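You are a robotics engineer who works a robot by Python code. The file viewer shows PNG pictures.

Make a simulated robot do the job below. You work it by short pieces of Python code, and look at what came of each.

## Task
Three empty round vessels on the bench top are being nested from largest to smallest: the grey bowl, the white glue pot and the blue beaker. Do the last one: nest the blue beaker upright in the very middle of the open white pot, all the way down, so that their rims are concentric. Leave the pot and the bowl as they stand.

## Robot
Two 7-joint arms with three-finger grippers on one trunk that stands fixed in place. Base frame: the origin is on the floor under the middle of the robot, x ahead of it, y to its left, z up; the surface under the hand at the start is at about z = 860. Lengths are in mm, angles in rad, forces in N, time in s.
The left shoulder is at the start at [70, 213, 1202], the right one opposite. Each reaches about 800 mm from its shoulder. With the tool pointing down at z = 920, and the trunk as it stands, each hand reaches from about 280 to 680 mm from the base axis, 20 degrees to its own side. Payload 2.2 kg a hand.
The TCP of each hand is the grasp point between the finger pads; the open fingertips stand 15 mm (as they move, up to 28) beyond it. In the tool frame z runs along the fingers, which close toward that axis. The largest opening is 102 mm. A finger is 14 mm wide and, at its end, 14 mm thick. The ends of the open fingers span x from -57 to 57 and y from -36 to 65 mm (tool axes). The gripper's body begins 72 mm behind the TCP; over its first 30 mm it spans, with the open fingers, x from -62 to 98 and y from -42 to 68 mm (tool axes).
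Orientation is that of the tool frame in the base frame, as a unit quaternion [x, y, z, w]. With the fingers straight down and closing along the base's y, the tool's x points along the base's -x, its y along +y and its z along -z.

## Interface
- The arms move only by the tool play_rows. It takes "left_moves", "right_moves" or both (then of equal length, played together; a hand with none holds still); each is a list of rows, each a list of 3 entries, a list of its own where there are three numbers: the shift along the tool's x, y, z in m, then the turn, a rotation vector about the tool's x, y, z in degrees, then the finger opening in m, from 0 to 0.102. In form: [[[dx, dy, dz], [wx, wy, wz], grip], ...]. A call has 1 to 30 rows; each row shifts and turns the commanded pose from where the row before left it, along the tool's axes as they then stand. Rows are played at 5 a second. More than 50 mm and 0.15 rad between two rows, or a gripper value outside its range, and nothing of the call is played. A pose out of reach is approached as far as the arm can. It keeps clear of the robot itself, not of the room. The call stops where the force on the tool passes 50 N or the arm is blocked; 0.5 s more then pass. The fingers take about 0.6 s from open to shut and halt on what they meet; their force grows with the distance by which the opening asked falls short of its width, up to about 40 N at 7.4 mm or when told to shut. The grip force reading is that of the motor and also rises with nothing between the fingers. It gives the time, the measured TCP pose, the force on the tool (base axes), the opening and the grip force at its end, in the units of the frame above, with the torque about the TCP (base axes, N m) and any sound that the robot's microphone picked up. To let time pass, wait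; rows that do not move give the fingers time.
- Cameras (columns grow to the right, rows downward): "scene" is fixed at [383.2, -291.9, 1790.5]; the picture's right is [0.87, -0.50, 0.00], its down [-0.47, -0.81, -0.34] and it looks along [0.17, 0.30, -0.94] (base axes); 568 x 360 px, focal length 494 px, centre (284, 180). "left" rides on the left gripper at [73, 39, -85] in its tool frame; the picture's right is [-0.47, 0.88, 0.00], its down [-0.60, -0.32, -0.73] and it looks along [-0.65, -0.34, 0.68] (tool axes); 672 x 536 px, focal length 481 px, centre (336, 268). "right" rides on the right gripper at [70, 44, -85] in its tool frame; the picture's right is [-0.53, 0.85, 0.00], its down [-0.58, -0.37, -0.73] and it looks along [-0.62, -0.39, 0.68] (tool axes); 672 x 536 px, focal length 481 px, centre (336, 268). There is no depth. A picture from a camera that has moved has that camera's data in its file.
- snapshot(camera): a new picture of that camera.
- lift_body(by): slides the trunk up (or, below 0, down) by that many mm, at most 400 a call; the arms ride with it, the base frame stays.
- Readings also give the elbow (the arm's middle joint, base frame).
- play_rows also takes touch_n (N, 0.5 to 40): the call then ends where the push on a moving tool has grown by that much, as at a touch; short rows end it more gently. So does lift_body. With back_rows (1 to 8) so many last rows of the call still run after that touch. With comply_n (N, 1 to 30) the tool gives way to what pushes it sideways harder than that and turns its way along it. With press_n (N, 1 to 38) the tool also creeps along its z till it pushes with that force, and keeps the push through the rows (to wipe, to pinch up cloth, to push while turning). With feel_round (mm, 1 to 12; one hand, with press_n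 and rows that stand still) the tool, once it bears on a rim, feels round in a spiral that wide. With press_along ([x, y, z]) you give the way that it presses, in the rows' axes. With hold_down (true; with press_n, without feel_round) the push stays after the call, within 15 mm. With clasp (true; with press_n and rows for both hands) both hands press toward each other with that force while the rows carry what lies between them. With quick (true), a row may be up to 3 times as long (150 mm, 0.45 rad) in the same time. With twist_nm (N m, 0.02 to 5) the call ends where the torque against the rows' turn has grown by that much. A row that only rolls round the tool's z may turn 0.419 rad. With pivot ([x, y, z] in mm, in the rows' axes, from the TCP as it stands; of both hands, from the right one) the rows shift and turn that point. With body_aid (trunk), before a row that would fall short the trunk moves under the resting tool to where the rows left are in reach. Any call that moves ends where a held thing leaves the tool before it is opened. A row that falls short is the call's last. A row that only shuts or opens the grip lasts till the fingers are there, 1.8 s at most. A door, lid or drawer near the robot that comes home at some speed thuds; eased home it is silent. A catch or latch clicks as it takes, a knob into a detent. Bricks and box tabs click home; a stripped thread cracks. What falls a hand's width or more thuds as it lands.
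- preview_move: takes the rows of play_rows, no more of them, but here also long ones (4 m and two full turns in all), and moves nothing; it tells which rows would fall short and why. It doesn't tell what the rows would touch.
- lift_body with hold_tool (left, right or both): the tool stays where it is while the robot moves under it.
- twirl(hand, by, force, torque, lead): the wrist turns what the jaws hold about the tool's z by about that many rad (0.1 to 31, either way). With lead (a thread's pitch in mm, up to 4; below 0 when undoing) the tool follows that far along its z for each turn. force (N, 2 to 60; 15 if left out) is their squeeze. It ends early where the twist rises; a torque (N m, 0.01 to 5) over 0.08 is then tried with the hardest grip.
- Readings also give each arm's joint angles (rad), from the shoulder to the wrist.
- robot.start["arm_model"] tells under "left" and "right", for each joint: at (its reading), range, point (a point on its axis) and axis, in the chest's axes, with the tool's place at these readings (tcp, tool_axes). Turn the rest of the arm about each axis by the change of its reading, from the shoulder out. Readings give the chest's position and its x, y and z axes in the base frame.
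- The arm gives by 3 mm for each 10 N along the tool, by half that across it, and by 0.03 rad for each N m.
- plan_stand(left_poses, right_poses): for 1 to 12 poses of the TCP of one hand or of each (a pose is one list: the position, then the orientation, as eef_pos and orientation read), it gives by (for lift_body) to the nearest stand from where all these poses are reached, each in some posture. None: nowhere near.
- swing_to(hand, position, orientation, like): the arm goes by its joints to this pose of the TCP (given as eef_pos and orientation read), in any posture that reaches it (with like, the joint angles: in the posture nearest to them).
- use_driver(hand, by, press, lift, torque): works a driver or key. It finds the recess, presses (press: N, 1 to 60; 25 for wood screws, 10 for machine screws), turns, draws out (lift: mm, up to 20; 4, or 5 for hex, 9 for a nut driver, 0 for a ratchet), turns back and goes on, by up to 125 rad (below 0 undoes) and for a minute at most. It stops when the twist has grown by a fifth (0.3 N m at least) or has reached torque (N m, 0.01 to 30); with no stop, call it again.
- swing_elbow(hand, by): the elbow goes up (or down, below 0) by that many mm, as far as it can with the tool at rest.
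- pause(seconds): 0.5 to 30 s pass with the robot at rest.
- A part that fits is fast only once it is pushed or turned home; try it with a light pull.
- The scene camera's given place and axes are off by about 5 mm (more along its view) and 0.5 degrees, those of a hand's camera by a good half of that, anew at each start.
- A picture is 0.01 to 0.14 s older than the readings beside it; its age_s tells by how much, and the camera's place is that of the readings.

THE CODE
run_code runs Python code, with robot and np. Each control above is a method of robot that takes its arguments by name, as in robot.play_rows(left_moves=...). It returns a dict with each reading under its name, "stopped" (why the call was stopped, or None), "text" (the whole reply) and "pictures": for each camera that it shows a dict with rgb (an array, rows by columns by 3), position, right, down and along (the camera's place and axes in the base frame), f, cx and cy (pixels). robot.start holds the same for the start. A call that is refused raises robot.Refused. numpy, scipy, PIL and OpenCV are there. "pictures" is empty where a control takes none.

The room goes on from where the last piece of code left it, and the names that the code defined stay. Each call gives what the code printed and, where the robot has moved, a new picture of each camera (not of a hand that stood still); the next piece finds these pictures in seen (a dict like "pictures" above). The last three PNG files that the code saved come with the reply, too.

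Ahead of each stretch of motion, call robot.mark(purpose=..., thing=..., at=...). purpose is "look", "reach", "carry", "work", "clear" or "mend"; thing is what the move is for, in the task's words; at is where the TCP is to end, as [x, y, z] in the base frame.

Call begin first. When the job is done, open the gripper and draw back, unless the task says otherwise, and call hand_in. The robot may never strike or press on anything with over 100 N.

Request:
begin()

```text
The code runs in /workdir/runs/start0.
clock: 0.0
left_eef_pos: [411.5, 42.9, 1261.4]
left_orientation: [-0.001, 1.0, 0.0, 0.001]
left_ft_force: [-0.5, 0.0, -0.4]
left_torque: [-0.02, 0.01, 0.01]
left_gripper_width: 99.7
left_grip_force: 0.0
left_joint angles: [2.046, 0.305, -1.283, 1.473, -1.117, 2.011, -1.801]
left_elbow: [330.5, 277.3, 1344.3]
right_eef_pos: [404.5, -339.6, 1261.5]
right_orientation: [0.0, 1.0, 0.0, 0.0]
right_ft_force: [0.5, 0.2, 0.0]
right_torque: [0.0, 0.03, 0.01]
right_gripper_width: 99.2
right_grip_force: 0.0
right_joint angles: [2.513, 1.012, -1.936, 1.583, -1.07, 2.011, -2.55]
right_elbow: [187.2, -454.9, 1341.9]
trunk travel left (down, up): [-740.0, 200.0]
chest position: [0.8, 0.5, 1201.9]
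chest axes: [[1.0, 0.0002, 0.0], [-0.0002, 1.0, 0.0], [0.0, 0.0, 1.0]]
at 0 s; pictures: scene, right, left
```

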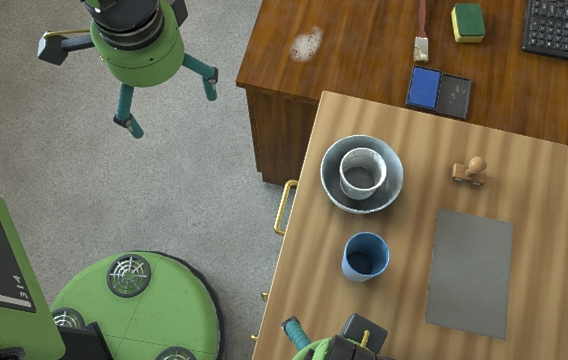

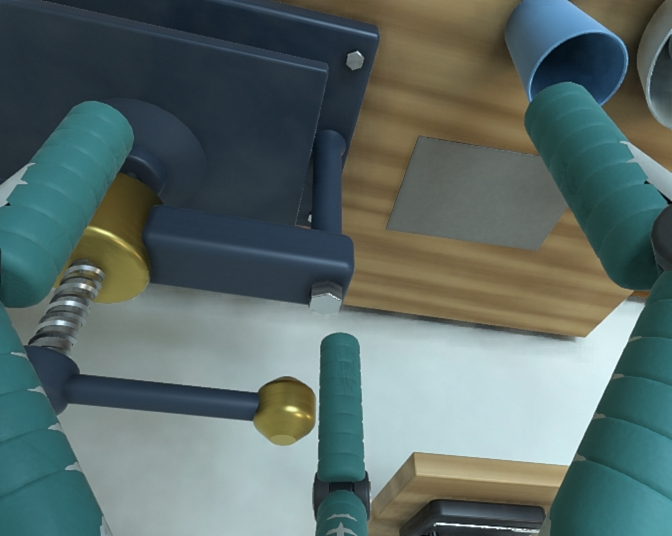

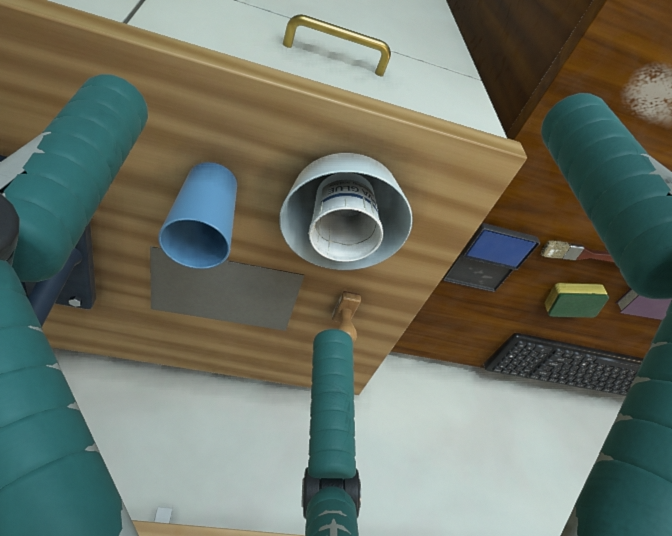

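```python
from PIL import Image
import cv2
st=robot.start
print(st.keys())
P0=st['pictures']
for k,p in P0.items():
    print(k,{a:(b if a!='rgb' else b.shape) for a,b in p.items()})
print(st['arm_model'])
def crop(p,box,s,name):
    im=Image.fromarray(p['rgb']).crop(box)
    im=im.resize((im.width*s,im.height*s),Image.BICUBIC); im.save(name)
crop(P0['scene'],(300,120,430,300),6,'a.png')
crop(P0['left'],(140,135,430,285),4,'b.png')
crop(P0['right'],(480,0,672,150),5,'c.png')
```

```text
dict_keys(['stopped', 'text', 'clock', 'left_eef_pos', 'left_orientation', 'left_ft_force', 'left_torque', 'left_gripper_width', 'left_grip_force', 'left_joint angles', 'left_elbow', 'right_eef_pos', 'right_orientation', 'right_ft_force', 'right_torque', 'right_gripper_width', 'right_grip_force', 'right_joint angles', 'right_elbow', 'trunk travel left (down, up)', 'chest position', 'chest axes', 'pictures', 'arm_model'])
scene {'position': array([ 383.2, -291.9, 1790.5]), 'right': array([ 0.8663, -0.4995,  0.    ]), 'down': array([-0.4696, -0.8144, -0.3409]), 'along': array([ 0.1703,  0.2953, -0.9401]), 'f': 494.5, 'cx': 284.0, 'cy': 180.0, 'age_s': 0.051, 'rgb': (360, 568, 3)}
right {'position': array([ 333.8, -293.6, 1346.1]), 'right': array([0.5353, 0.8447, 0.0013]), 'down': array([ 0.5767, -0.3666,  0.73  ]), 'along': array([ 0.6171, -0.39  , -0.6834]), 'f': 480.6, 'cx': 336.0, 'cy': 268.0, 'age_s': 0.03, 'rgb': (536, 672, 3)}
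left {'position': array([ 337.5,   82.3, 1346.5]), 'right': array([ 4.646e-01,  8.855e-01, -3.000e-04]), 'down': array([ 0.6045, -0.3169,  0.7309]), 'along': array([ 0.6472, -0.3398, -0.6825]), 'f': 480.6, 'cx': 336.0, 'cy': 268.0, 'age_s': 0.029, 'rgb': (536, 672, 3)}
{'left': {'at': [2.0464, 0.30526, -1.28229, 1.47323, -1.11666, 2.00992, -1.80188], 'range': [[-1.15192, 2.96706], [-0.40143, 2.56563], [-2.56563, 2.56563], [0.03491, 2.51327], [-2.86234, 2.86234], [-2.00713, 2.00713], [-3.00197, 3.00197]], 'point': [[70.0, 146.2, 0.0], [70.0, 213.3, 0.0], [146.7, 240.5, 39.5], [329.4, 277.6, 142.7], [371.8, 210.3, 192.1], [411.2, 43.6, 272.6], [411.2, 43.6, 217.6]], 'axis': [[0.0, -1.0, 0.0], [-0.4578, 0.0, 0.8891], [-0.848, -0.3005, -0.4366], [0.5149, -0.2713, -0.8132], [-0.2079, 0.8807, -0.4255], [0.9732, 0.2298, 0.0001], [-0.0002, 0.0004, 1.0]], 'slides': [False, False, False, False, False, False, False], 'tcp': [411.2, 43.5, 59.1], 'tool_axes': [[-1.0, -0.0007, -0.0002], [-0.0007, 1.0, -0.0004], [0.0002, -0.0004, -1.0]]}, 'right': {'at': [2.51258, 1.01281, -1.93592, 1.58266, -1.07076, 2.00992, -2.5494], 'range': [[-1.15192, 2.96706], [-0.40143, 2.56563], [-2.56563, 2.56563], [0.03491, 2.51327], [-2.86234, 2.86234], [-2.00713, 2.00713], [-3.00197, 3.00197]], 'point': [[70.0, -146.2, 0.0], [70.0, -213.3, 0.0], [98.2, -290.0, 38.7], [185.7, -454.9, 141.5], [261.8, -434.2, 191.8], [404.0, -338.7, 272.4], [404.0, -338.6, 217.4]], 'axis': [[0.0, -1.0, 0.0], [0.8086, 0.0, -0.5884], [0.3115, -0.8483, 0.4281], [-0.577, 0.1891, 0.7946], [0.7513, 0.5045, 0.4255], [-0.5578, 0.8299, 0.0008], [-0.0002, 0.0009, -1.0]], 'slides': [False, False, False, False, False, False, False], 'tcp': [404.0, -338.5, 58.9], 'tool_axes': [[-1.0, 0.0005, 0.0002], [0.0005, 1.0, 0.0009], [-0.0002, 0.0009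, -1.0]]}}
at 0 s; pictures: a.png, b.png, c.png
```

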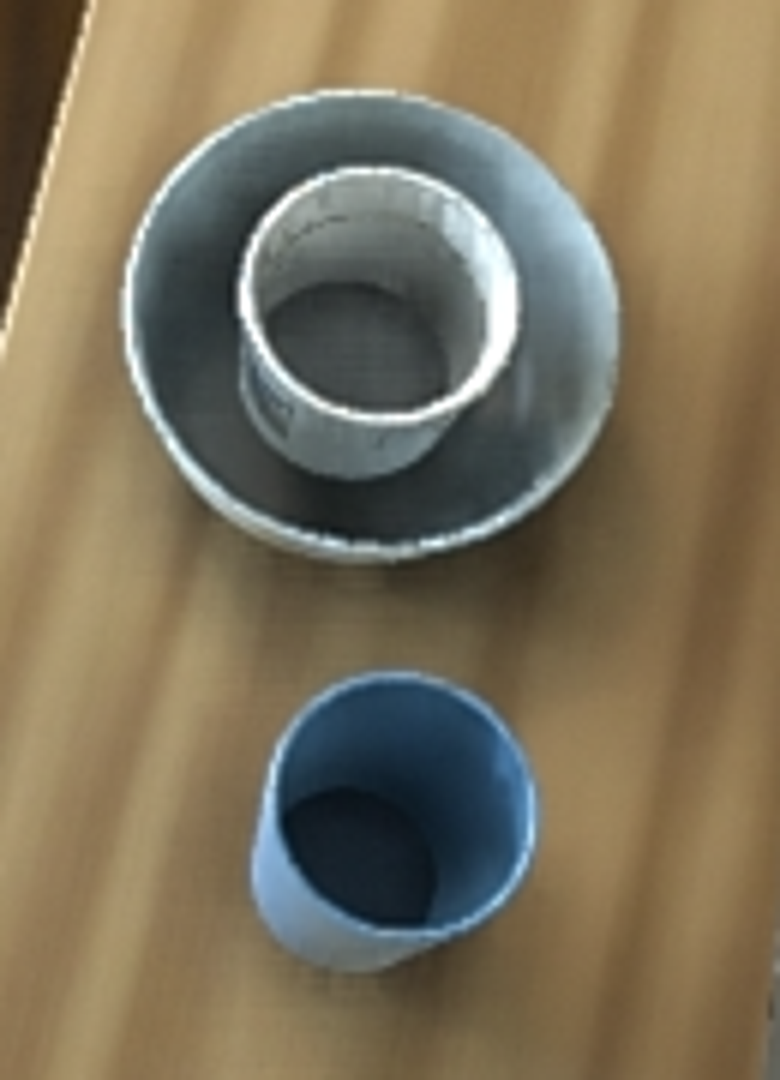

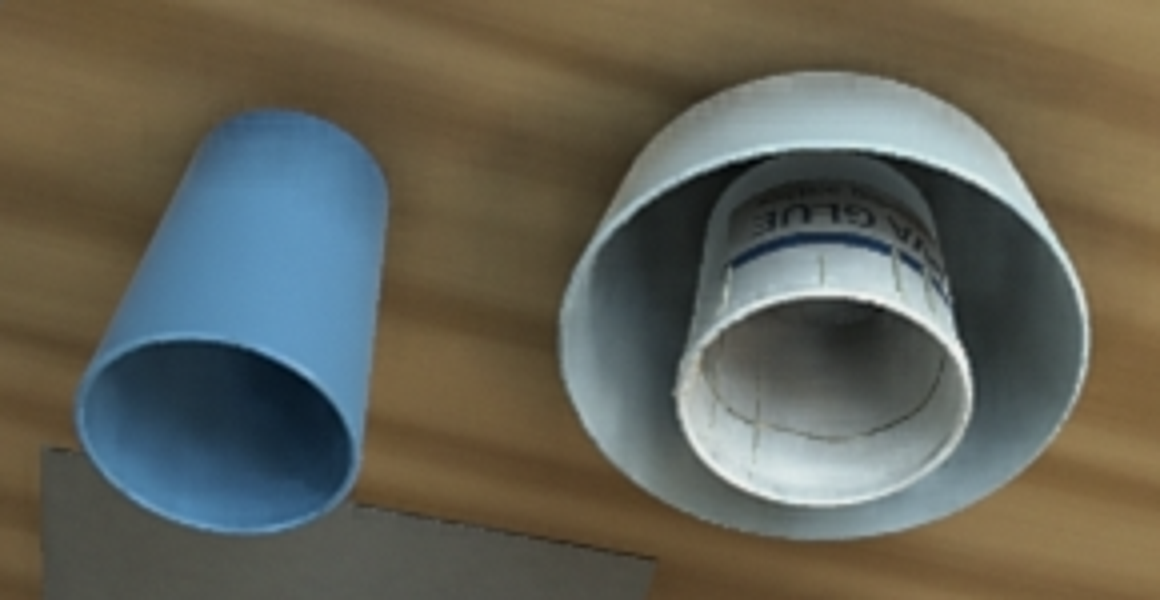

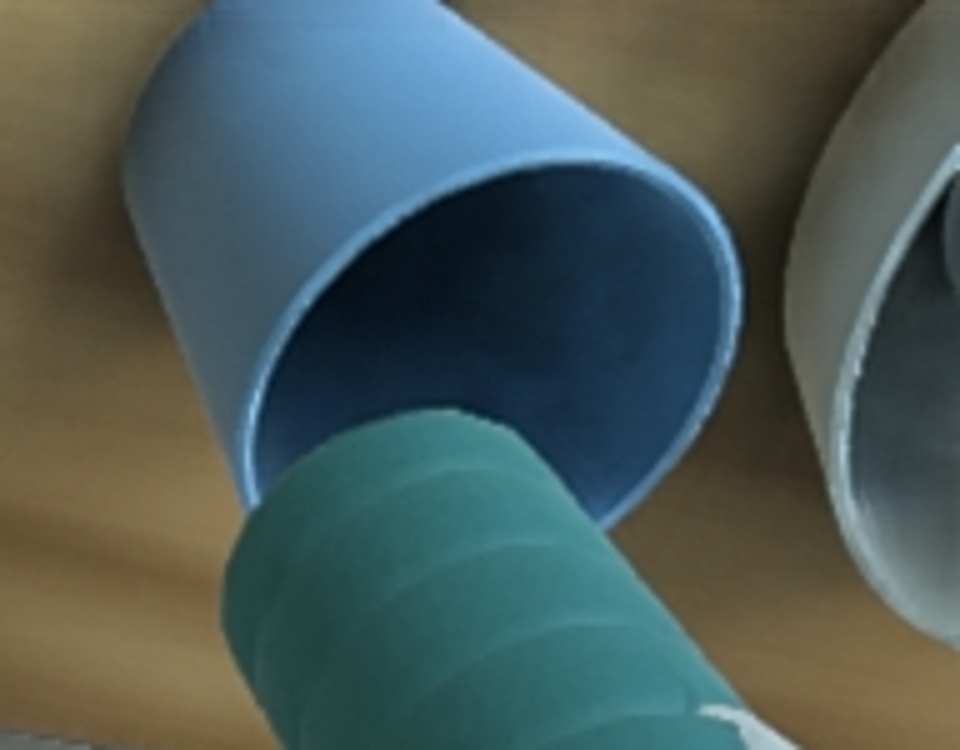

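```python
from scipy.optimize import least_squares
from scipy.ndimage import map_coordinates, gaussian_filter
from scipy.spatial.transform import Rotation as Rot
def proj(p,X):
    d=np.atleast_2d(X)-p['position']
    z=d@p['along']
    return np.stack([p['cx']+p['f']*(d@p['right'])/z,p['cy']+p['f']*(d@p['down'])/z],1)
def ray(p,uv):
    uv=np.atleast_2d(uv).astype(float)
    return p['along']+np.outer((uv[:,0]-p['cx'])/p['f'],p['right'])+np.outer((uv[:,1]-p['cy'])/p['f'],p['down'])
def onz(p,uv,z):
    r=ray(p,uv); t=(z-p['position'][2])/r[:,2]
    return p['position']+r*t[:,None]
TH=np.linspace(0,2*np.pi,720,endpoint=False)
def circ(c,th=TH): return np.stack([c[0]+c[3]*np.cos(th),c[1]+c[3]*np.sin(th),c[2]+0*th],1)
def sdist(p,c,uv):
    q=proj(p,circ(c)); cen=q.mean(0)
    D=np.linalg.norm(uv[:,None]-q[None],axis=2); i=D.argmin(1)
    t=q[(i+1)%len(q)]-q[i-1]; n=np.stack([t[:,1],-t[:,0]],1); n/=np.linalg.norm(n,axis=1)[:,None]
    n*=np.sign(((q[i]-cen)*n).sum(1))[:,None]
    return ((uv-q[i])*n).sum(1)
def fit(obs,c0):
    r=least_squares(lambda c:np.concatenate([sdist(p,c,uv) for p,uv in obs]),c0,loss='soft_l1',f_scale=0.5,diff_step=None,x_scale=1.0)
    return r.x,np.sqrt(np.mean(r.fun**2))
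S=lambda L:np.array(L)/6+[300,120]
L_=lambda L:np.array(L)/4+[140,135]
R_=lambda L:np.array(L)/5+[480,0]
# rim crest points
ob_b=[(P0['scene'],S([(405,675),(535,810),(400,934),(274,795),(310,712),(500,720),(495,900),(305,890)])),
      (P0['left'],L_([(190,336),(80,410),(245,530),(356,455),(110,355),(300,370),(130,490),(325,507)])),
      (P0['right'],R_([(580,155),(735,290),(248,460),(320,280),(440,190),(690,195),(690,430),(610,525)]))]
ob_p=[(P0['scene'],S([(370,171),(516,300),(385,417),(244,293),(280,210),(475,210),(480,378),(285,380)])),
      (P0['left'],L_([(825,294),(969,395),(825,502),(680,398),(725,322),(925,322),(925,470),(725,472)]))]
ob_w=[(P0['scene'],S([(360,93),(617,330),(385,550),(127,310),(200,160),(540,160),(545,485),(200,475)])),
      (P0['left'],L_([(825,147),(1087,335),(825,537),(562,340),(640,205),(1010,205)])),
      (P0['right'],R_([(955,155),(840,440),(870,300),(900,590)]))]
cb,e=fit(ob_b,[570,-200,980,38]);print(cb,e)
cp,e=fit(ob_p,[640,-80,950,42]);print(cp,e)
cw,e=fit(ob_w,[640,-80,930,75]);print(cw,e)
# table corner
def tri(obs):
    A=np.zeros((3,3));b=np.zeros(3)
    for p,uv in obs:
        r=ray(p,uv)[0];r/=np.linalg.norm(r);M=np.eye(3)-np.outer(r,r);A+=M;b+=M@p['position']
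    X=np.linalg.solve(A,b);return X,[np.round(proj(p,X)[0]-uv,1) for p,uv in obs]
print(tri([(P0['scene'],(324,91)),(P0['left'],(526,157))]))
print(tri([(P0['scene'],(438.5,208.5)),(P0['left'],(304,274.5))]))
print(tri([(P0['scene'],(513,221)),(P0['left'],(286,329)),(P0['right'],(540,250))]))
print(tri([(P0['scene'],(425,322)),(P0['left'],(150.5,247)),(P0['right'],(420,135.5))]))
print(tri([(P0['scene'],(506,341)),(P0['left'],(151,309)),(P0['right'],(386.5,229.5))]))
```

```text
[ 589.28227749 -224.18983922  969.49768881   36.73098287] 1.7357312158810871
[672.18755    -80.71483871 949.02026391  40.45042146] 0.3350283624566822
[677.87948409 -84.30630055 921.58326374  77.66125793] 1.9989598011844512
(array([723.57957142, 128.70679052, 870.5548881 ]), [array([ 0. , -0.2]), array([-0.3, -0.1])])
(array([ 780.23139086, -203.38746053,  869.71276799]), [array([-0.,  0.]), array([0. , 0.1])])
(array([ 888.85839014, -300.95229912,  867.23294312]), [array([1., 3.]), array([1. , 0.7]), array([ 3.4, -1.1])])
(array([ 634.34154407, -367.17833464,  865.63292044]), [array([0.8, 1.7]), array([-0.1, -0.1]), array([ 2.9, -0.8])])
(array([ 739.64024024, -465.67195908,  866.81257166]), [array([0.9, 1.8]), array([-0.2,  0.1]), array([ 2.6, -0.8])])
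at 0 s; pictures: none, as the robot has not moved
```

```python
for nm,ob,c in (('b',ob_b,cb),('p',ob_p,cp),('w',ob_w,cw)):
    print(nm,fit(ob[:2],c))
Rd=Rot.from_quat([0,1,0,0])
def ori(tilt,az,yaw=0):
    # fingers lean outward toward azimuth az by tilt (deg)
    a=np.radians(az); ax=np.array([np.sin(a),-np.cos(a),0])
    return Rot.from_rotvec(ax*np.radians(tilt))*Rot.from_euler('z',yaw,degrees=True)*Rd
print(ori(10,12).apply([0,0,1]))
for pos in ([589,-224,960],[672,-81,965],[672,-81,1060]):
  for t in (0,5,8,10,12,15,20):
    try:
        r=robot.plan_stand(right_poses=[pos+list(ori(t,12).as_quat())])
        print(pos,t,r['text'])
    except robot.Refused as e: print(pos,t,'ref',e)
```

```text
b (array([ 585.06504813, -218.46708621,  976.66614432,   36.06507022]), np.float64(0.31399339483342764))
p (array([672.18755001, -80.71483871, 949.02026389,  40.45042147]), np.float64(0.33502836240257167))
w (array([672.61616083, -81.1057152 , 931.10562769,  75.15565631]), np.float64(0.49588805069041986))
[ 0.16985355  0.03610349 -0.98480775]
[589, -224, 960] 0 by: 0.0
[589, -224, 960] 5 by: 0.0
[589, -224, 960] 8 by: 0.0
[589, -224, 960] 10 by: 0.0
[589, -224, 960] 12 by: 0.0
[589, -224, 960] 15 by: 0.0
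[589, -224, 960] 20 by: 0.0
[672, -81, 965] 0 by: None
[672, -81, 965] 5 by: None
[672, -81, 965] 8 by: None
[672, -81, 965] 10 by: None
[672, -81, 965] 12 by: None
[672, -81, 965] 15 by: None
[672, -81, 965] 20 by: 0.0
[672, -81, 1060] 0 by: None
[672, -81, 1060] 5 by: None
[672, -81, 1060] 8 by: None
[672, -81, 1060] 10 by: None
[672, -81, 1060] 12 by: None
[672, -81, 1060] 15 by: None
[672, -81, 1060] 20 by: 0.0
at 0 s; pictures: scene
```

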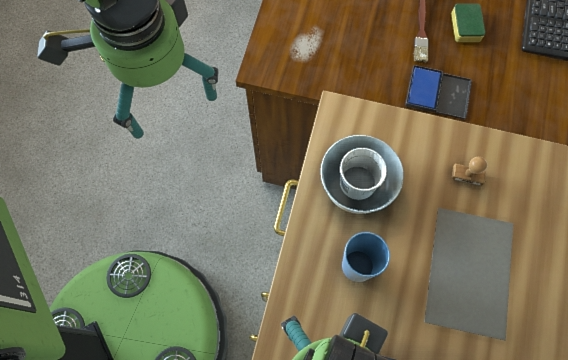

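```python
def rows_between(p0,R0,p1,R1,g,n):
    p0=np.array(p0,float);p1=np.array(p1,float)
    dr=(R0.inv()*R1).as_rotvec(); out=[];R=R0
    for i in range(n):
        d=R.inv().apply((p1-p0)/n)/1000
        out.append([list(map(float,d)),list(map(float,np.degrees(dr/n))),g]); R=R*Rot.from_rotvec(dr/n)
    return out
p0=np.array(st['right_eef_pos']);R0=Rot.from_quat(st['right_orientation'])
for t in (0,8,10,12,14,16,18):
  for z in (975,1065):
    rows=rows_between(p0,R0,[672,-81,z],ori(t,12.4),0.1,10)
    r=robot.preview_move(right_moves=rows)
    print(t,z,r['text'])
```

```text
0 975 right hand would fall short: row 10 (row 10: the arm is stretched; short by 48.0 mm and 0.0 rad; no clear posture reaches the last pose from here; it does with the tool turned by [0.367, -0.367, 0.0] rad about the base axes; with body_aid the robot looks for a place from which the rows are in reach)
0 1065 right hand would fall short: row 9, 10 (row 9: the arm is stretched; short by 15.0 mm and 0.0 rad; no clear posture reaches the last pose from here; it does with the tool turned by [0.367, -0.367, 0.0] rad about the base axes; with body_aid the robot looks for a place from which the rows are in reach)
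8 975 right hand would fall short: row 10 (row 10: the arm is stretched; short by 6.0 mm and 0.0 rad; no clear posture reaches the last pose from here; it does with the tool turned by [0.0, -0.262, 0.0] rad about the base axes; with body_aid the robot looks for a place from which the rows are in reach)
8 1065 right hand would fall short: row 10 (row 10: the arm is stretched; short by 12.0 mm and 0.0 rad; no clear posture reaches the last pose from here; it does with the tool turned by [0.0, -0.262, 0.0] rad about the base axes; with body_aid the robot looks for a place from which the rows are in reach)
10 975 every row is in reach
10 1065 every row is in reach
12 975 every row is in reach
12 1065 every row is in reach
14 975 every row is in reach
14 1065 every row is in reach
16 975 every row is in reach
16 1065 every row is in reach
18 975 every row is in reach
18 1065 every row is in reach
at 0 s; pictures: scene
```

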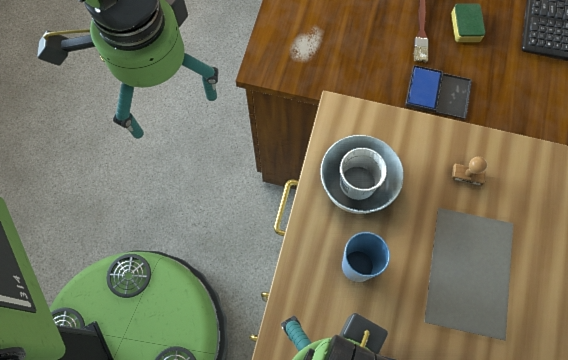

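```python
def overlay(p,circs,box,s,name,pts=None):
    im=Image.fromarray(p['rgb']).crop(box); im=np.array(im.resize((im.width*s,im.height*s),Image.BICUBIC))
    for c in circs:
        X=circ(c) if np.ndim(c)==1 else c
        q=(proj(p,X)-box[:2])*s
        for u in q[::8]: cv2.circle(im,(int(u[0]),int(u[1])),1,(255,0,0),-1)
    if pts is not None:
        for u in (np.array(pts)-box[:2])*s: cv2.circle(im,(int(u[0]),int(u[1])),1,(255,255,0),-1)
    Image.fromarray(im).save(name)
cb=fit(ob_b[:2],cb)[0]; cw=fit(ob_w[:2],cw)[0]
ob_bb=[(P0['scene'],S([(251,880),(262,920),(300,957),(345,970),(380,965)])),(P0['left'],L_([(205,140),(235,116),(275,109),(320,118),(360,143),(385,180)]))]
f=least_squares(lambda v:np.concatenate([sdist(p,[cb[0],cb[1],v[0],v[1]],uv) for p,uv in ob_bb]),[868,30]);print(f.x,np.round(f.fun,1))
cbb=np.array([cb[0],cb[1],*f.x])
ob_pb=[(P0['scene'],S([(241,390),(262,440),(300,468),(350,480),(400,470)]))]
ob_pf=[(P0['scene'],S([(270,318),(300,292),(350,282),(400,295),(435,330),(448,370)]))]
for ob in (ob_pb,ob_pf):
    f=least_squares(lambda v:np.concatenate([sdist(p,[cp[0],cp[1],v[0],v[1]],uv) for p,uv in ob]),[872,35]);print(f.x,np.round(f.fun,1))
cpf=np.array([cp[0],cp[1],*f.x])
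overlay(P0['scene'],[cb,cbb,cp,cw,cpf],(300,120,430,300),6,'a.png')
overlay(P0['left'],[cb,cbb,cp,cw,cpf],(140,135,430,285),4,'b.png')
```

```text
[868.27561982  29.71263335] [ 0.4  0.7  0.4  0.  -0.2 -0.7 -0.2 -0.   0.1  0.1  0.1]
[869.39164463  34.82189136] [-0.3  0.  -0.1  0.   0.4]
[879.97847787  31.1927797 ] [-0.4 -0.4 -0.4  0.2  0.4  0.7]
at 0 s; pictures: a.png, b.png
```

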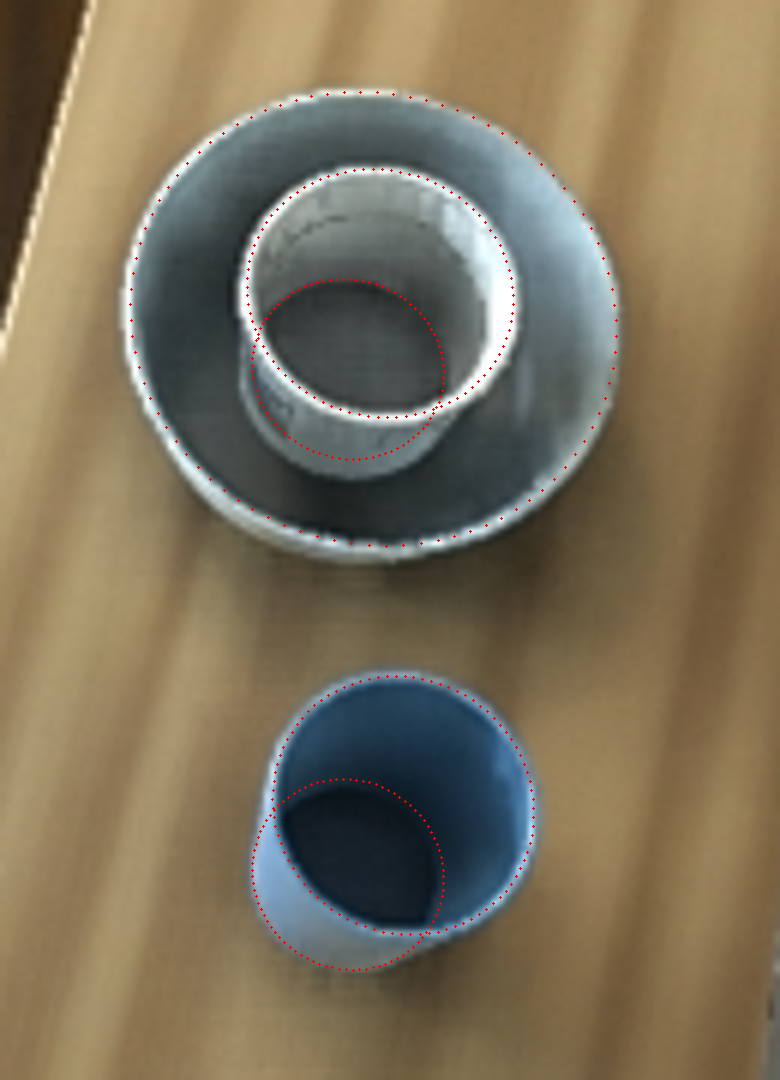

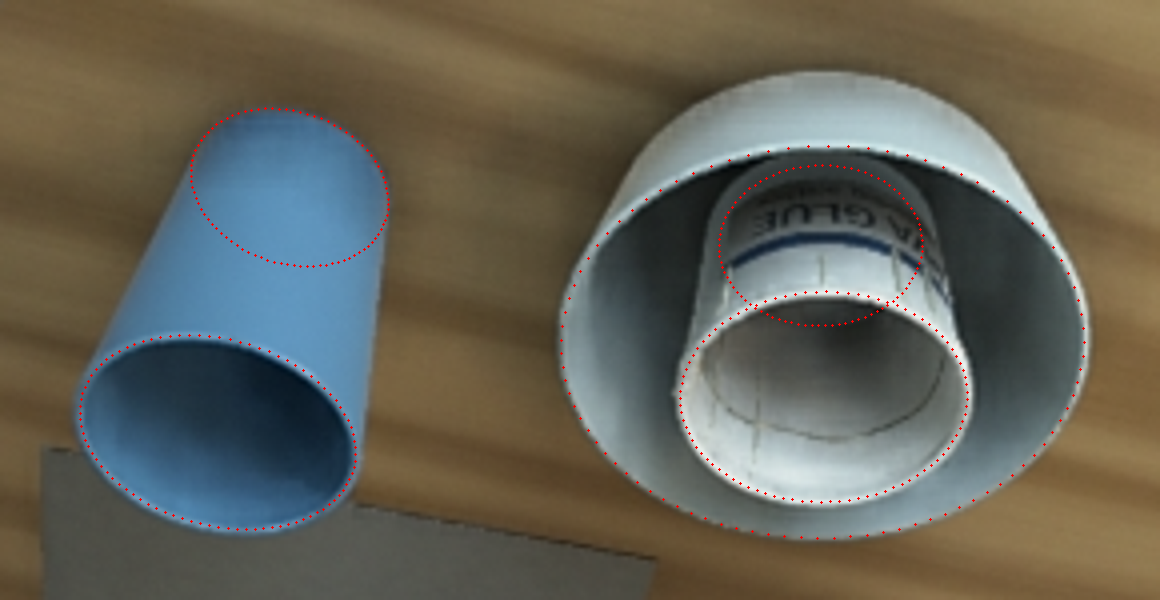

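```python
def smooth_rows(p0,R0,p1,R1,g0,g1,n):
    p0=np.array(p0,float);p1=np.array(p1,float)
    s=np.linspace(0,1,n+1); s=s*s*(3-2*s)
    dr=(R0.inv()*R1).as_rotvec()
    return poses_to_rows([p0+(p1-p0)*a for a in s],[R0*Rot.from_rotvec(dr*a) for a in s],[g0+(g1-g0)*a for a in s])
def poses_to_rows(ps,Rs,gs):
    out=[]
    for i in range(1,len(ps)):
        d=Rs[i-1].inv().apply(np.array(ps[i])-ps[i-1])/1000
        w=np.degrees((Rs[i-1].inv()*Rs[i]).as_rotvec())
        out.append([[float(a) for a in d],[float(a) for a in w],float(gs[i])])
    return out
AZ=12.0; u=np.array([np.cos(np.radians(AZ)),np.sin(np.radians(AZ)),0])
Rg=ori(4,AZ,AZ+30)
pg=cb[:3]-38*u+[0,0,5]
ph=pg+[0,0,62]
pp=np.array([cp[0],cp[1],pg[2]+7])-38*u
rows=smooth_rows(p0,R0,ph,Rg,0.099,0.036,11)
allr=rows+rows_between(ph,Rg,pg,Rg,.036,2)+rows_between(pg,Rg,pg+[0,0,100],Rg,.036,3)+rows_between(pg+[0,0,100],Rg,pp+[0,0,93],Rg,.036,5)+rows_between(pp+[0,0,93],Rg,pp,Rg,.036,3)
print(pg,pp)
print(robot.preview_move(right_moves=allr)['text'])
for ex in (5,10,15,20):
    print(ex,robot.preview_move(right_moves=allr[:-3]+rows_between(pp,Rg,pp+ex*u,Rg,.036,1))['text'][:120])
```

```text
[ 547.8954393  -226.36773046  981.66614432] [635.01794118 -88.61548296 988.66614432]
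right hand would fall short: row 9, 10, 11, 16, 18, 19, 20, 21 (row 9: joint 7 at its end (1 is at the shoulder); short by 15.0 mm and 0.035 rad; another posture of the arm reaches the last pose; with body_aid the robot looks for a place from which the rows are in reach)
5 right hand would fall short: row 9, 10, 11, 16, 18, 19, 20, 21, 22 (row 9: joint 7 at its end (1 is at the shoulder); sh
10 right hand would fall short: row 9, 10, 11, 16, 18, 19, 20, 21, 22 (row 9: joint 7 at its end (1 is at the shoulder); sh
15 right hand would fall short: row 9, 10, 11, 16, 18, 19, 20, 21, 22 (row 9: joint 7 at its end (1 is at the shoulder); sh
20 right hand would fall short: row 9, 10, 11, 16, 18, 19, 20, 21, 22 (row 9: joint 7 at its end (1 is at the shoulder); sh
at 0 s; pictures: scene
```

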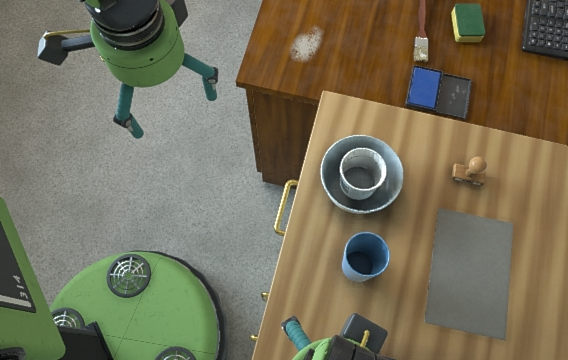

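```python
Rg=ori(4,AZ,AZ-90)
print(Rg.apply([0,1,0]),Rg.apply([70,44,-85]))
rows=smooth_rows(p0,R0,ph,Rg,0.099,0.036,14)
print(max(np.linalg.norm(r[1]) for r in rows))
allr=rows+rows_between(ph,Rg,pg,Rg,.036,2)+rows_between(pg,Rg,pg+[0,0,100],Rg,.036,3)+rows_between(pg+[0,0,100],Rg,pp+[0,0,93],Rg,.036,5)+rows_between(pp+[0,0,93],Rg,pp,Rg,.036,3)
print(robot.preview_move(right_moves=allr)['text'])
for ex in (5,10,15,20):
    print(ex,robot.preview_move(right_moves=allr[:-3]+rows_between(pp,Rg,pp+ex*u,Rg,.036,1))['text'][:120])
```

```text
[0.97576488 0.20740523 0.06975647] [22.58010563 76.36339126 87.86222912]
8.309460530002786
every row is in reach
5 every row is in reach
10 every row is in reach
15 right hand would fall short: row 25 (row 25: the arm is stretched; short by 3.0 mm and 0.0 rad; the last pose is in reac
20 right hand would fall short: row 25 (row 25: the arm is stretched; short by 8.0 mm and 0.0 rad; the last pose is in reac
at 0 s; pictures: scene
```

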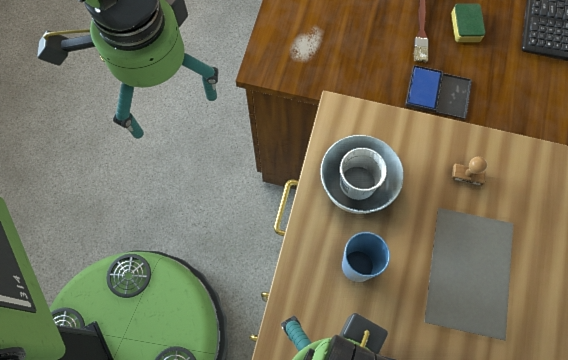

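```python
robot.mark(purpose="reach",thing="blue beaker",at=[float(a) for a in pg])
r1=robot.play_rows(right_moves=rows)
print(r1['text']); print(ph,Rg.as_quat())
```

```text
clock: 3.3
left_eef_pos: [411.5, 42.9, 1261.5]
left_orientation: [-0.001, 1.0, 0.0, 0.001]
left_ft_force: [-0.4, -0.2, -0.5]
left_torque: [-0.04, -0.01, -0.02]
left_gripper_width: 99.7
left_grip_force: 0.1
left_joint angles: [2.047, 0.305, -1.283, 1.473, -1.117, 2.011, -1.803]
left_elbow: [330.5, 277.3, 1344.3]
right_eef_pos: [547.4, -225.4, 1043.1]
right_orientation: [0.629, 0.777, 0.028, 0.02]
right_ft_force: [0.0, 0.4, 0.4]
right_torque: [0.01, 0.0, -0.02]
right_gripper_width: 34.6
right_grip_force: 0.1
right_joint angles: [2.063, 0.651, -2.173, 1.484, -1.178, 1.278, -1.108]
right_elbow: [300.6, -375.4, 1307.5]
right joints allow a turn about the tool's z of: [4.189, -1.92]
trunk travel left (down, up): [-740.0, 200.0]
chest position: [0.9, 0.5, 1201.6]
chest axes: [[1.0, 0.0, -0.0001], [0.0, 1.0, 0.0], [0.0001, 0.0, 1.0]]
[ 547.8954393  -226.36773046 1043.66614432] [0.62893703 0.77667255 0.027122   0.02196296]
at 3 s; pictures: scene, right
```

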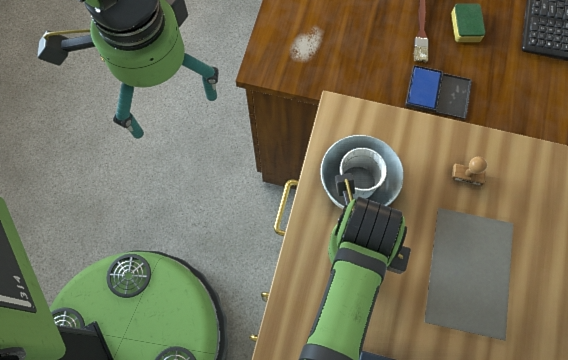

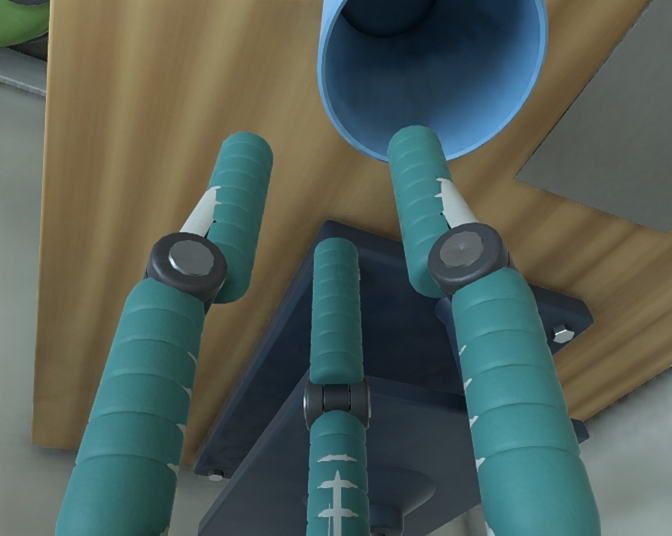

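```python
P1=dict(seen); P1['left']=robot.snapshot(camera='left')['pictures']['left']
overlay(P1['right'],[cb,cbb],(300,0,570,180),4,'a.png')
Image.fromarray(P1['left']['rgb']).save('b.png')
overlay(P1['left'],[cb],(60,135,330,400),4,'c.png')
print({a:b for a,b in P1['right'].items() if a!='rgb'})
```

```text
{'position': array([ 571.2, -150. , 1130.3]), 'right': array([ 0.9357, -0.3484,  0.0547]), 'down': array([-0.2836, -0.6516,  0.7035]), 'along': array([-0.2094, -0.6738, -0.7086]), 'f': 480.6, 'cx': 336.0, 'cy': 268.0, 'age_s': 0.042}
at 3 s; pictures: a.png, b.png, c.png
```

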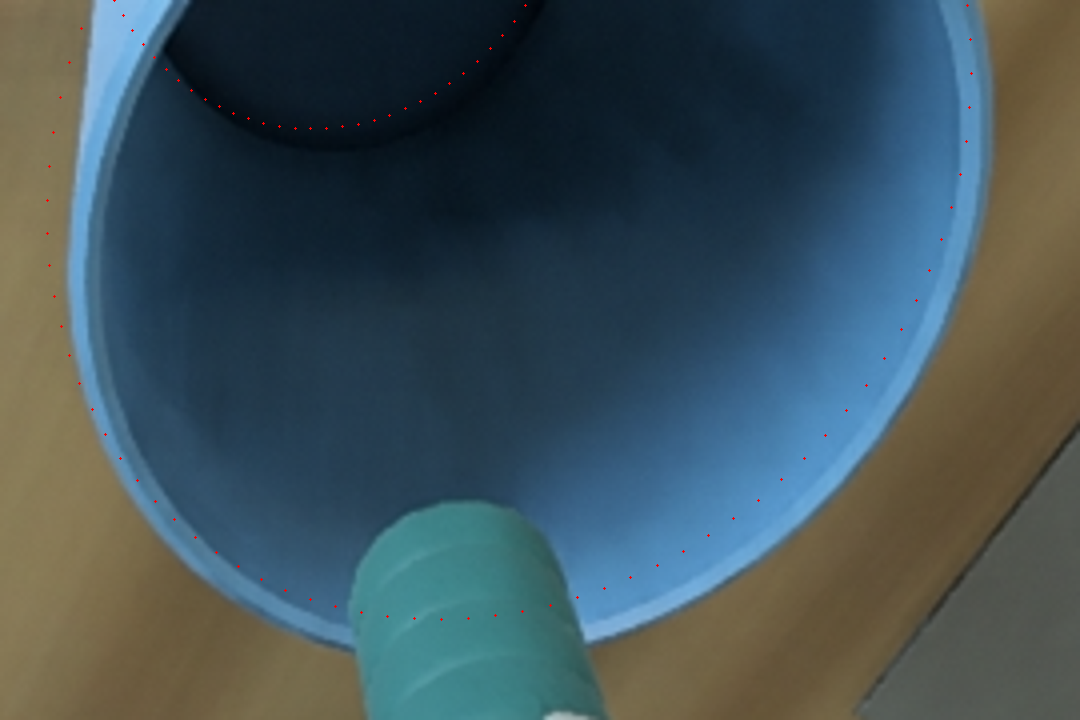

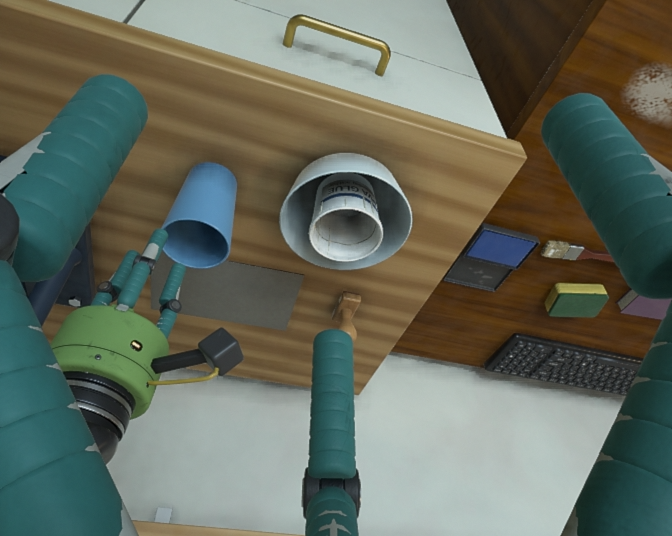

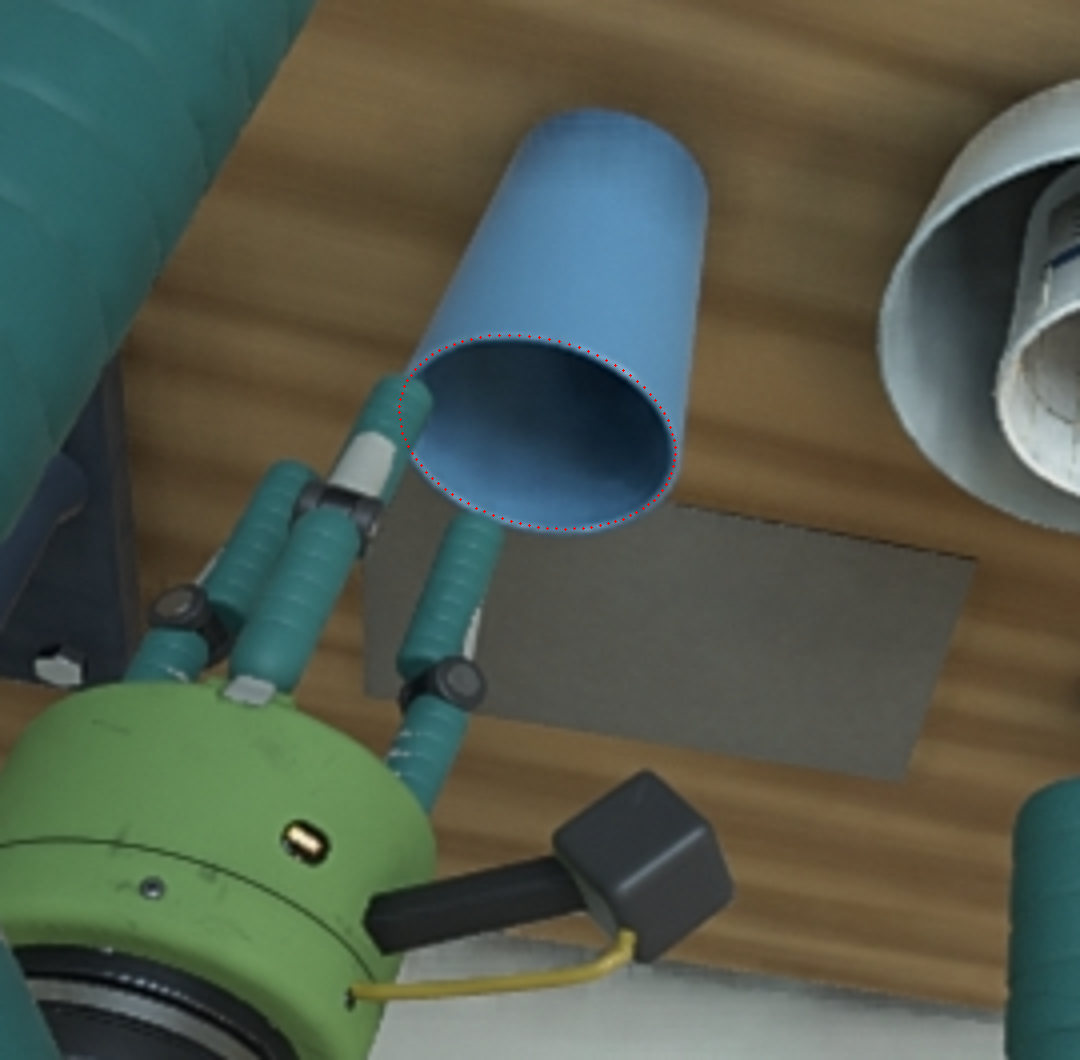

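```python
def corr(p,v):
    B=np.stack([p['right'],p['down'],p['along']],1)
    B2=B@Rot.from_rotvec(np.radians(v[3:])).as_matrix()
    q=dict(p); q['position']=p['position']+B@v[:3]; q['right'],q['down'],q['along']=B2.T
    return q
R1_=lambda L:np.array(L)/4+[300,0]
b1=R1_([(165,10),(125,75),(95,160),(80,260),(86,370),(120,465),(180,545),(250,600),(330,634),(610,627),(700,590),(780,530),(860,445),(925,345),(965,230),(976,120),(962,20)])
print(fit([(P1['right'],b1),ob_b[2]],cb)); print(fit([(P1['right'],b1),ob_b[1]],cb))
rims={'b':[('scene',)+ob_b[0],('left',)+ob_b[1],('right',)+ob_b[2],('right',P1['right'],b1)],
      'p':[('scene',)+ob_p[0],('left',)+ob_p[1]],
      'w':[('scene',)+ob_w[0],('left',)+ob_w[1],('right',)+ob_w[2]]}
pts=[[('scene',P0['scene'],(324,91)),('left',P0['left'],(526,157))],
 [('scene',P0['scene'],(438.5,208.5)),('left',P0['left'],(304,274.5))],
 [('scene',P0['scene'],(513,221)),('left',P0['left'],(286,329)),('right',P0['right'],(540,250))],
 [('scene',P0['scene'],(425,322)),('left',P0['left'],(150.5,247)),('right',P0['right'],(420,135.5)),('right',P1['right'],(515,178))],
 [('scene',P0['scene'],(506,341)),('left',P0['left'],(151,309)),('right',P0['right'],(386.5,229.5))]]
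CI={'scene':0,'left':1,'right':2}
def ba(rims,pts,init):
    keys=list(rims)
    x0=np.concatenate([np.zeros(18)]+[init[k] for k in keys]+[tri([(o[1],o[2]) for o in P])[0] for P in pts])
    sig=np.array([4,4,7,.4,.4,.4]+[2,2,3,.25,.25,.25]*2)
    def res(x):
        V=x[:18].reshape(3,6); out=[x[:18]/sig]
        for i,k in enumerate(keys):
            for cam,p,uv in rims[k]: out.append(sdist(corr(p,V[CI[cam]]),x[18+4*i:22+4*i],uv)/0.5)
        o=18+4*len(keys)
        for i,P in enumerate(pts):
            for cam,p,uv in P: out.append((proj(corr(p,V[CI[cam]]),x[o+3*i:o+3*i+3])[0]-uv)/0.8)
        return np.concatenate(out)
    f=least_squares(res,x0); C=np.sqrt(np.diag(np.linalg.inv(f.jac.T@f.jac)))
    np.set_printoptions(precision=2,suppress=True)
    print(f.x[:18].reshape(3,6),np.sqrt(np.mean(f.fun**2)))
    for i,k in enumerate(keys): print(k,f.x[18+4*i:22+4*i],C[18+4*i:22+4*i])
    print(f.x[18+4*len(keys):].reshape(-1,3))
    return f.x[:18].reshape(3,6),{k:f.x[18+4*i:22+4*i] for i,k in enumerate(keys)}
V,C=ba(rims,pts,{'b':cb,'p':cp,'w':cw})
def fingers(pos,R,w,ztip):
    out=[]
    for a in (90,210,330):
        c=(w/2+7)*np.array([np.cos(np.radians(a)),np.sin(np.radians(a))])
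        for z in (ztip-3,ztip-15,ztip-27):
            out.append(R.apply(circ([c[0],c[1],z,7]))+pos)
    return out
F=fingers(np.array(r1['right_eef_pos']),Rot.from_quat(r1['right_orientation']),34.6,28)
overlay(corr(P1['right'],V[2]),F,(180,100,500,400),3,'a.png')
overlay(corr(P1['left'],V[1]),F,(90,210,210,320),8,'b.png')
```

```text
(array([ 585.72354855, -224.88756625,  973.7072722 ,   36.34695805]), np.float64(0.6554946560874776))
(array([ 585.77589663, -224.80089472,  973.51586587,   36.41177588]), np.float64(1.4114128386193672))
[[ 2.38  0.91 -3.54 -0.08  0.14  0.38]
 [-0.95 -0.57 -0.32 -0.14 -0.09 -0.43]
 [ 0.54 -1.15 -2.91 -0.26  0.03  0.25]] 0.740645458369428
b [ 587.22 -223.43  975.04   36.48] [0.6  0.64 2.11 0.19]
p [676.39 -85.02 943.93  41.  ] [1.28 1.06 2.57 0.28]
w [676.9  -85.53 925.12  76.16] [1.22 1.02 2.61 0.42]
[[ 731.44  127.82  858.54]
 [ 784.9  -209.21  865.16]
 [ 890.78 -304.37  868.6 ]
 [ 634.54 -369.31  868.01]
 [ 740.58 -468.82  868.73]]
at 3 s; pictures: a.png, b.png
```

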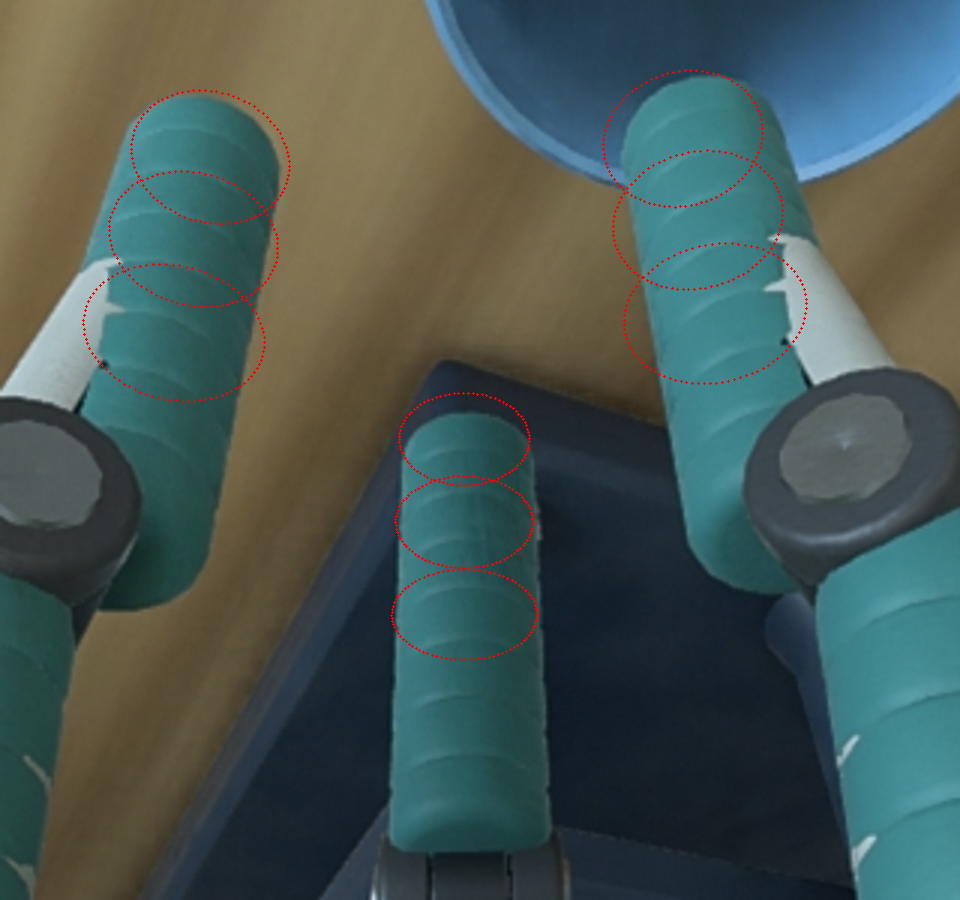

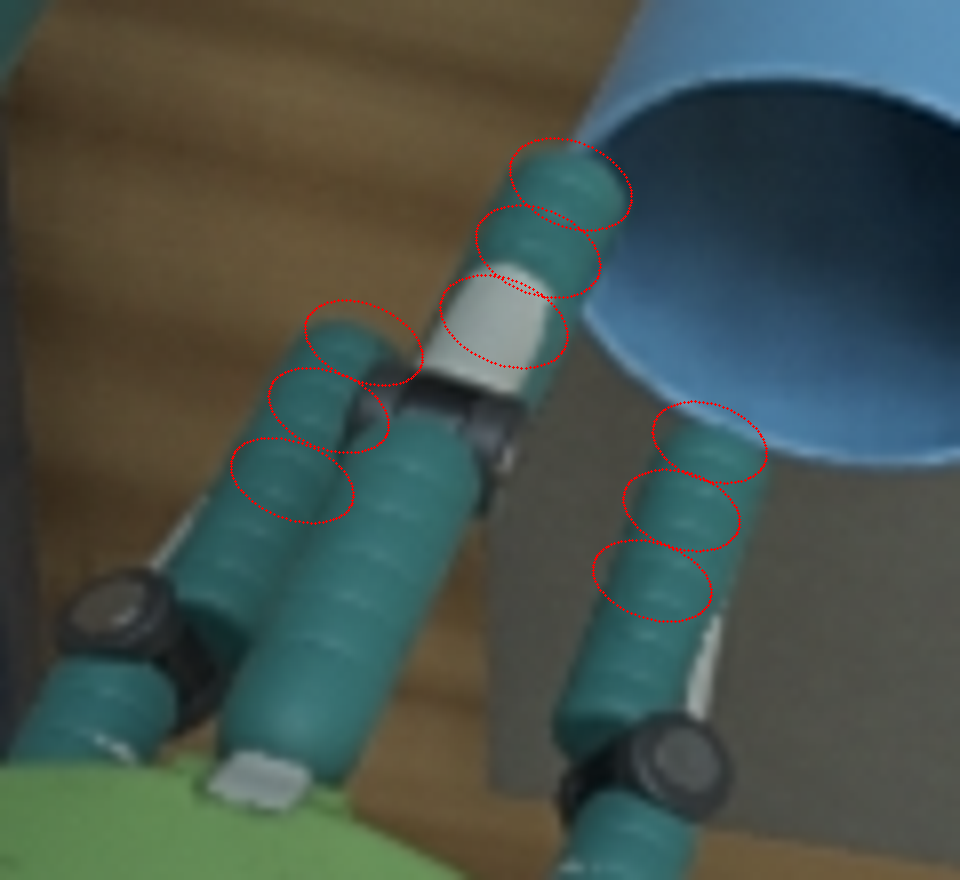

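```python
A_=lambda L:np.array(L)/3+[180,100]
sil={330:A_([(125,135),(105,195),(90,250),(280,175),(262,290),(238,410),(215,530)]),
     90:A_([(622,150),(640,270),(662,390),(686,520),(775,120),(795,175),(815,235)]),
     210:A_([(402,460),(399,560),(396,680),(391,810),(532,460),(538,560),(544,680),(551,810)])}
pos1=np.array(r1['right_eef_pos']);R1=Rot.from_quat(r1['right_orientation'])
def fres(p,pos,R,v):
    out=[]
    o=R.inv().apply(p['position']-pos)
    for a,uv in sil.items():
        e=np.array([np.cos(np.radians(a)),np.sin(np.radians(a)),0])
        A=e*v[0]+[0,0,25]; d=e*v[1]+[0,0,-1]
        for r in R.inv().apply(ray(p,uv)):
            t=np.linalg.lstsq(np.stack([d,-r],1),o-A,rcond=None)[0]
            out.append(np.linalg.norm(A+d*t[0]-o-r*t[1])-(v[2]+v[3]*t[0]))
    return np.array(out)
f=least_squares(lambda x:np.concatenate([fres(corr(P1['right'],x[4:]),pos1,R1,x[:4])/0.15,x[4:]/[2,2,3,.25,.25,.25]]),[24.3,0,7,0]+[0]*6)
np.set_printoptions(precision=3);print(f.x,np.sqrt(np.mean(f.fun**2)))
def ba(rims,pts,init,extra=None):
    keys=list(rims)
    x0=np.concatenate([np.zeros(18)]+[init[k] for k in keys]+[tri([(o[1],o[2]) for o in P])[0] for P in pts]+[[24.3,0.03,7,0]])
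    sig=np.array([4,4,7,.4,.4,.4]+[2,2,3,.25,.25,.25]*2)
    def res(x):
        V=x[:18].reshape(3,6); out=[x[:18]/sig]
        for i,k in enumerate(keys):
            for cam,p,uv in rims[k]: out.append(sdist(corr(p,V[CI[cam]]),x[18+4*i:22+4*i],uv)/0.5)
        o=18+4*len(keys)
        for i,P in enumerate(pts):
            for cam,p,uv in P: out.append((proj(corr(p,V[CI[cam]]),x[o+3*i:o+3*i+3])[0]-uv)/0.8)
        z=x[o+2:o+15:3]+[1,0,0,0,0]; out.append((z-z.mean())/0.5)
        out.append(fres(corr(P1['right'],V[2]),pos1,R1,x[-4:])/0.3)
        return np.concatenate(out)
    f=least_squares(res,x0); C=np.sqrt(np.diag(np.linalg.inv(f.jac.T@f.jac)))
    print(f.x[:18].reshape(3,6),np.sqrt(np.mean(f.fun**2)))
    for i,k in enumerate(keys): print(k,f.x[18+4*i:22+4*i],C[18+4*i:22+4*i])
    print(f.x[18+4*len(keys):-4].reshape(-1,3),f.x[-4:])
    return f.x[:18].reshape(3,6),{k:f.x[18+4*i:22+4*i] for i,k in enumerate(keys)}
V,C=ba(rims,pts,{'b':cb,'p':cp,'w':cw})
```

```text
[24.311  0.025  6.635  0.002 -0.462  0.274  0.665 -0.013  0.285  0.255] 0.6195653229773181
[[ 2.959  0.625 -4.344 -0.105  0.049  0.268]
 [-1.458 -0.705  0.126 -0.162 -0.059 -0.364]
 [-0.073 -0.992 -3.071 -0.216  0.117  0.286]] 0.7085271747605856
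b [ 586.955 -223.126  975.336   36.468] [0.376 0.511 2.028 0.18 ]
p [675.491 -84.741 945.134  40.895] [1.038 0.908 2.378 0.267]
w [676.149 -85.361 926.15   76.029] [0.961 0.852 2.428 0.392]
[[ 725.836  126.442  866.896]
 [ 783.031 -208.229  867.941]
 [ 891.124 -303.904  868.086]
 [ 634.542 -369.058  868.039]
 [ 740.963 -468.658  868.045]] [25.327  0.027  6.902  0.003]
at 3 s; pictures: none, as the robot has not moved
```

```python
def pose(r): return np.array(r['right_eef_pos'],float),Rot.from_quat(r['right_orientation'])
Rg_old=Rg; Rg=ori(5,AZ,AZ-90)
pg=np.array([586.7,-223.7,976])-38.4*u
robot.mark(purpose="reach",thing="blue beaker",at=[float(a) for a in pg])
r2=robot.play_rows(right_moves=smooth_rows(*pose(r1),pg,Rg,0.036,0.036,6))
def show(r): print({k:r[k] for k in r if k.startswith('right_') or k in('stopped','clock')}, [l for l in r['text'].split('\n') if not l.startswith(('left','right','chest','trunk','clock'))])
show(r2);print(pg,Rg.as_quat())
```

```text
{'stopped': None, 'clock': 4.9, 'right_eef_pos': [549.0, -231.6, 976.0], 'right_orientation': [0.628, 0.777, 0.033, 0.028], 'right_ft_force': [0.8, 0.2, 0.1], 'right_torque': [0.0, -0.02, 0.03], 'right_gripper_width': 34.6, 'right_grip_force': 0.1, 'right_joint angles': [1.915, 0.682, -2.157, 1.51, -1.316, 1.162, -1.066], 'right_elbow': [308.0, -386.8, 1272.5]} []
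[ 549.139 -231.684  976.   ] [0.629 0.776 0.034 0.027]
at 5 s; pictures: scene, right
```

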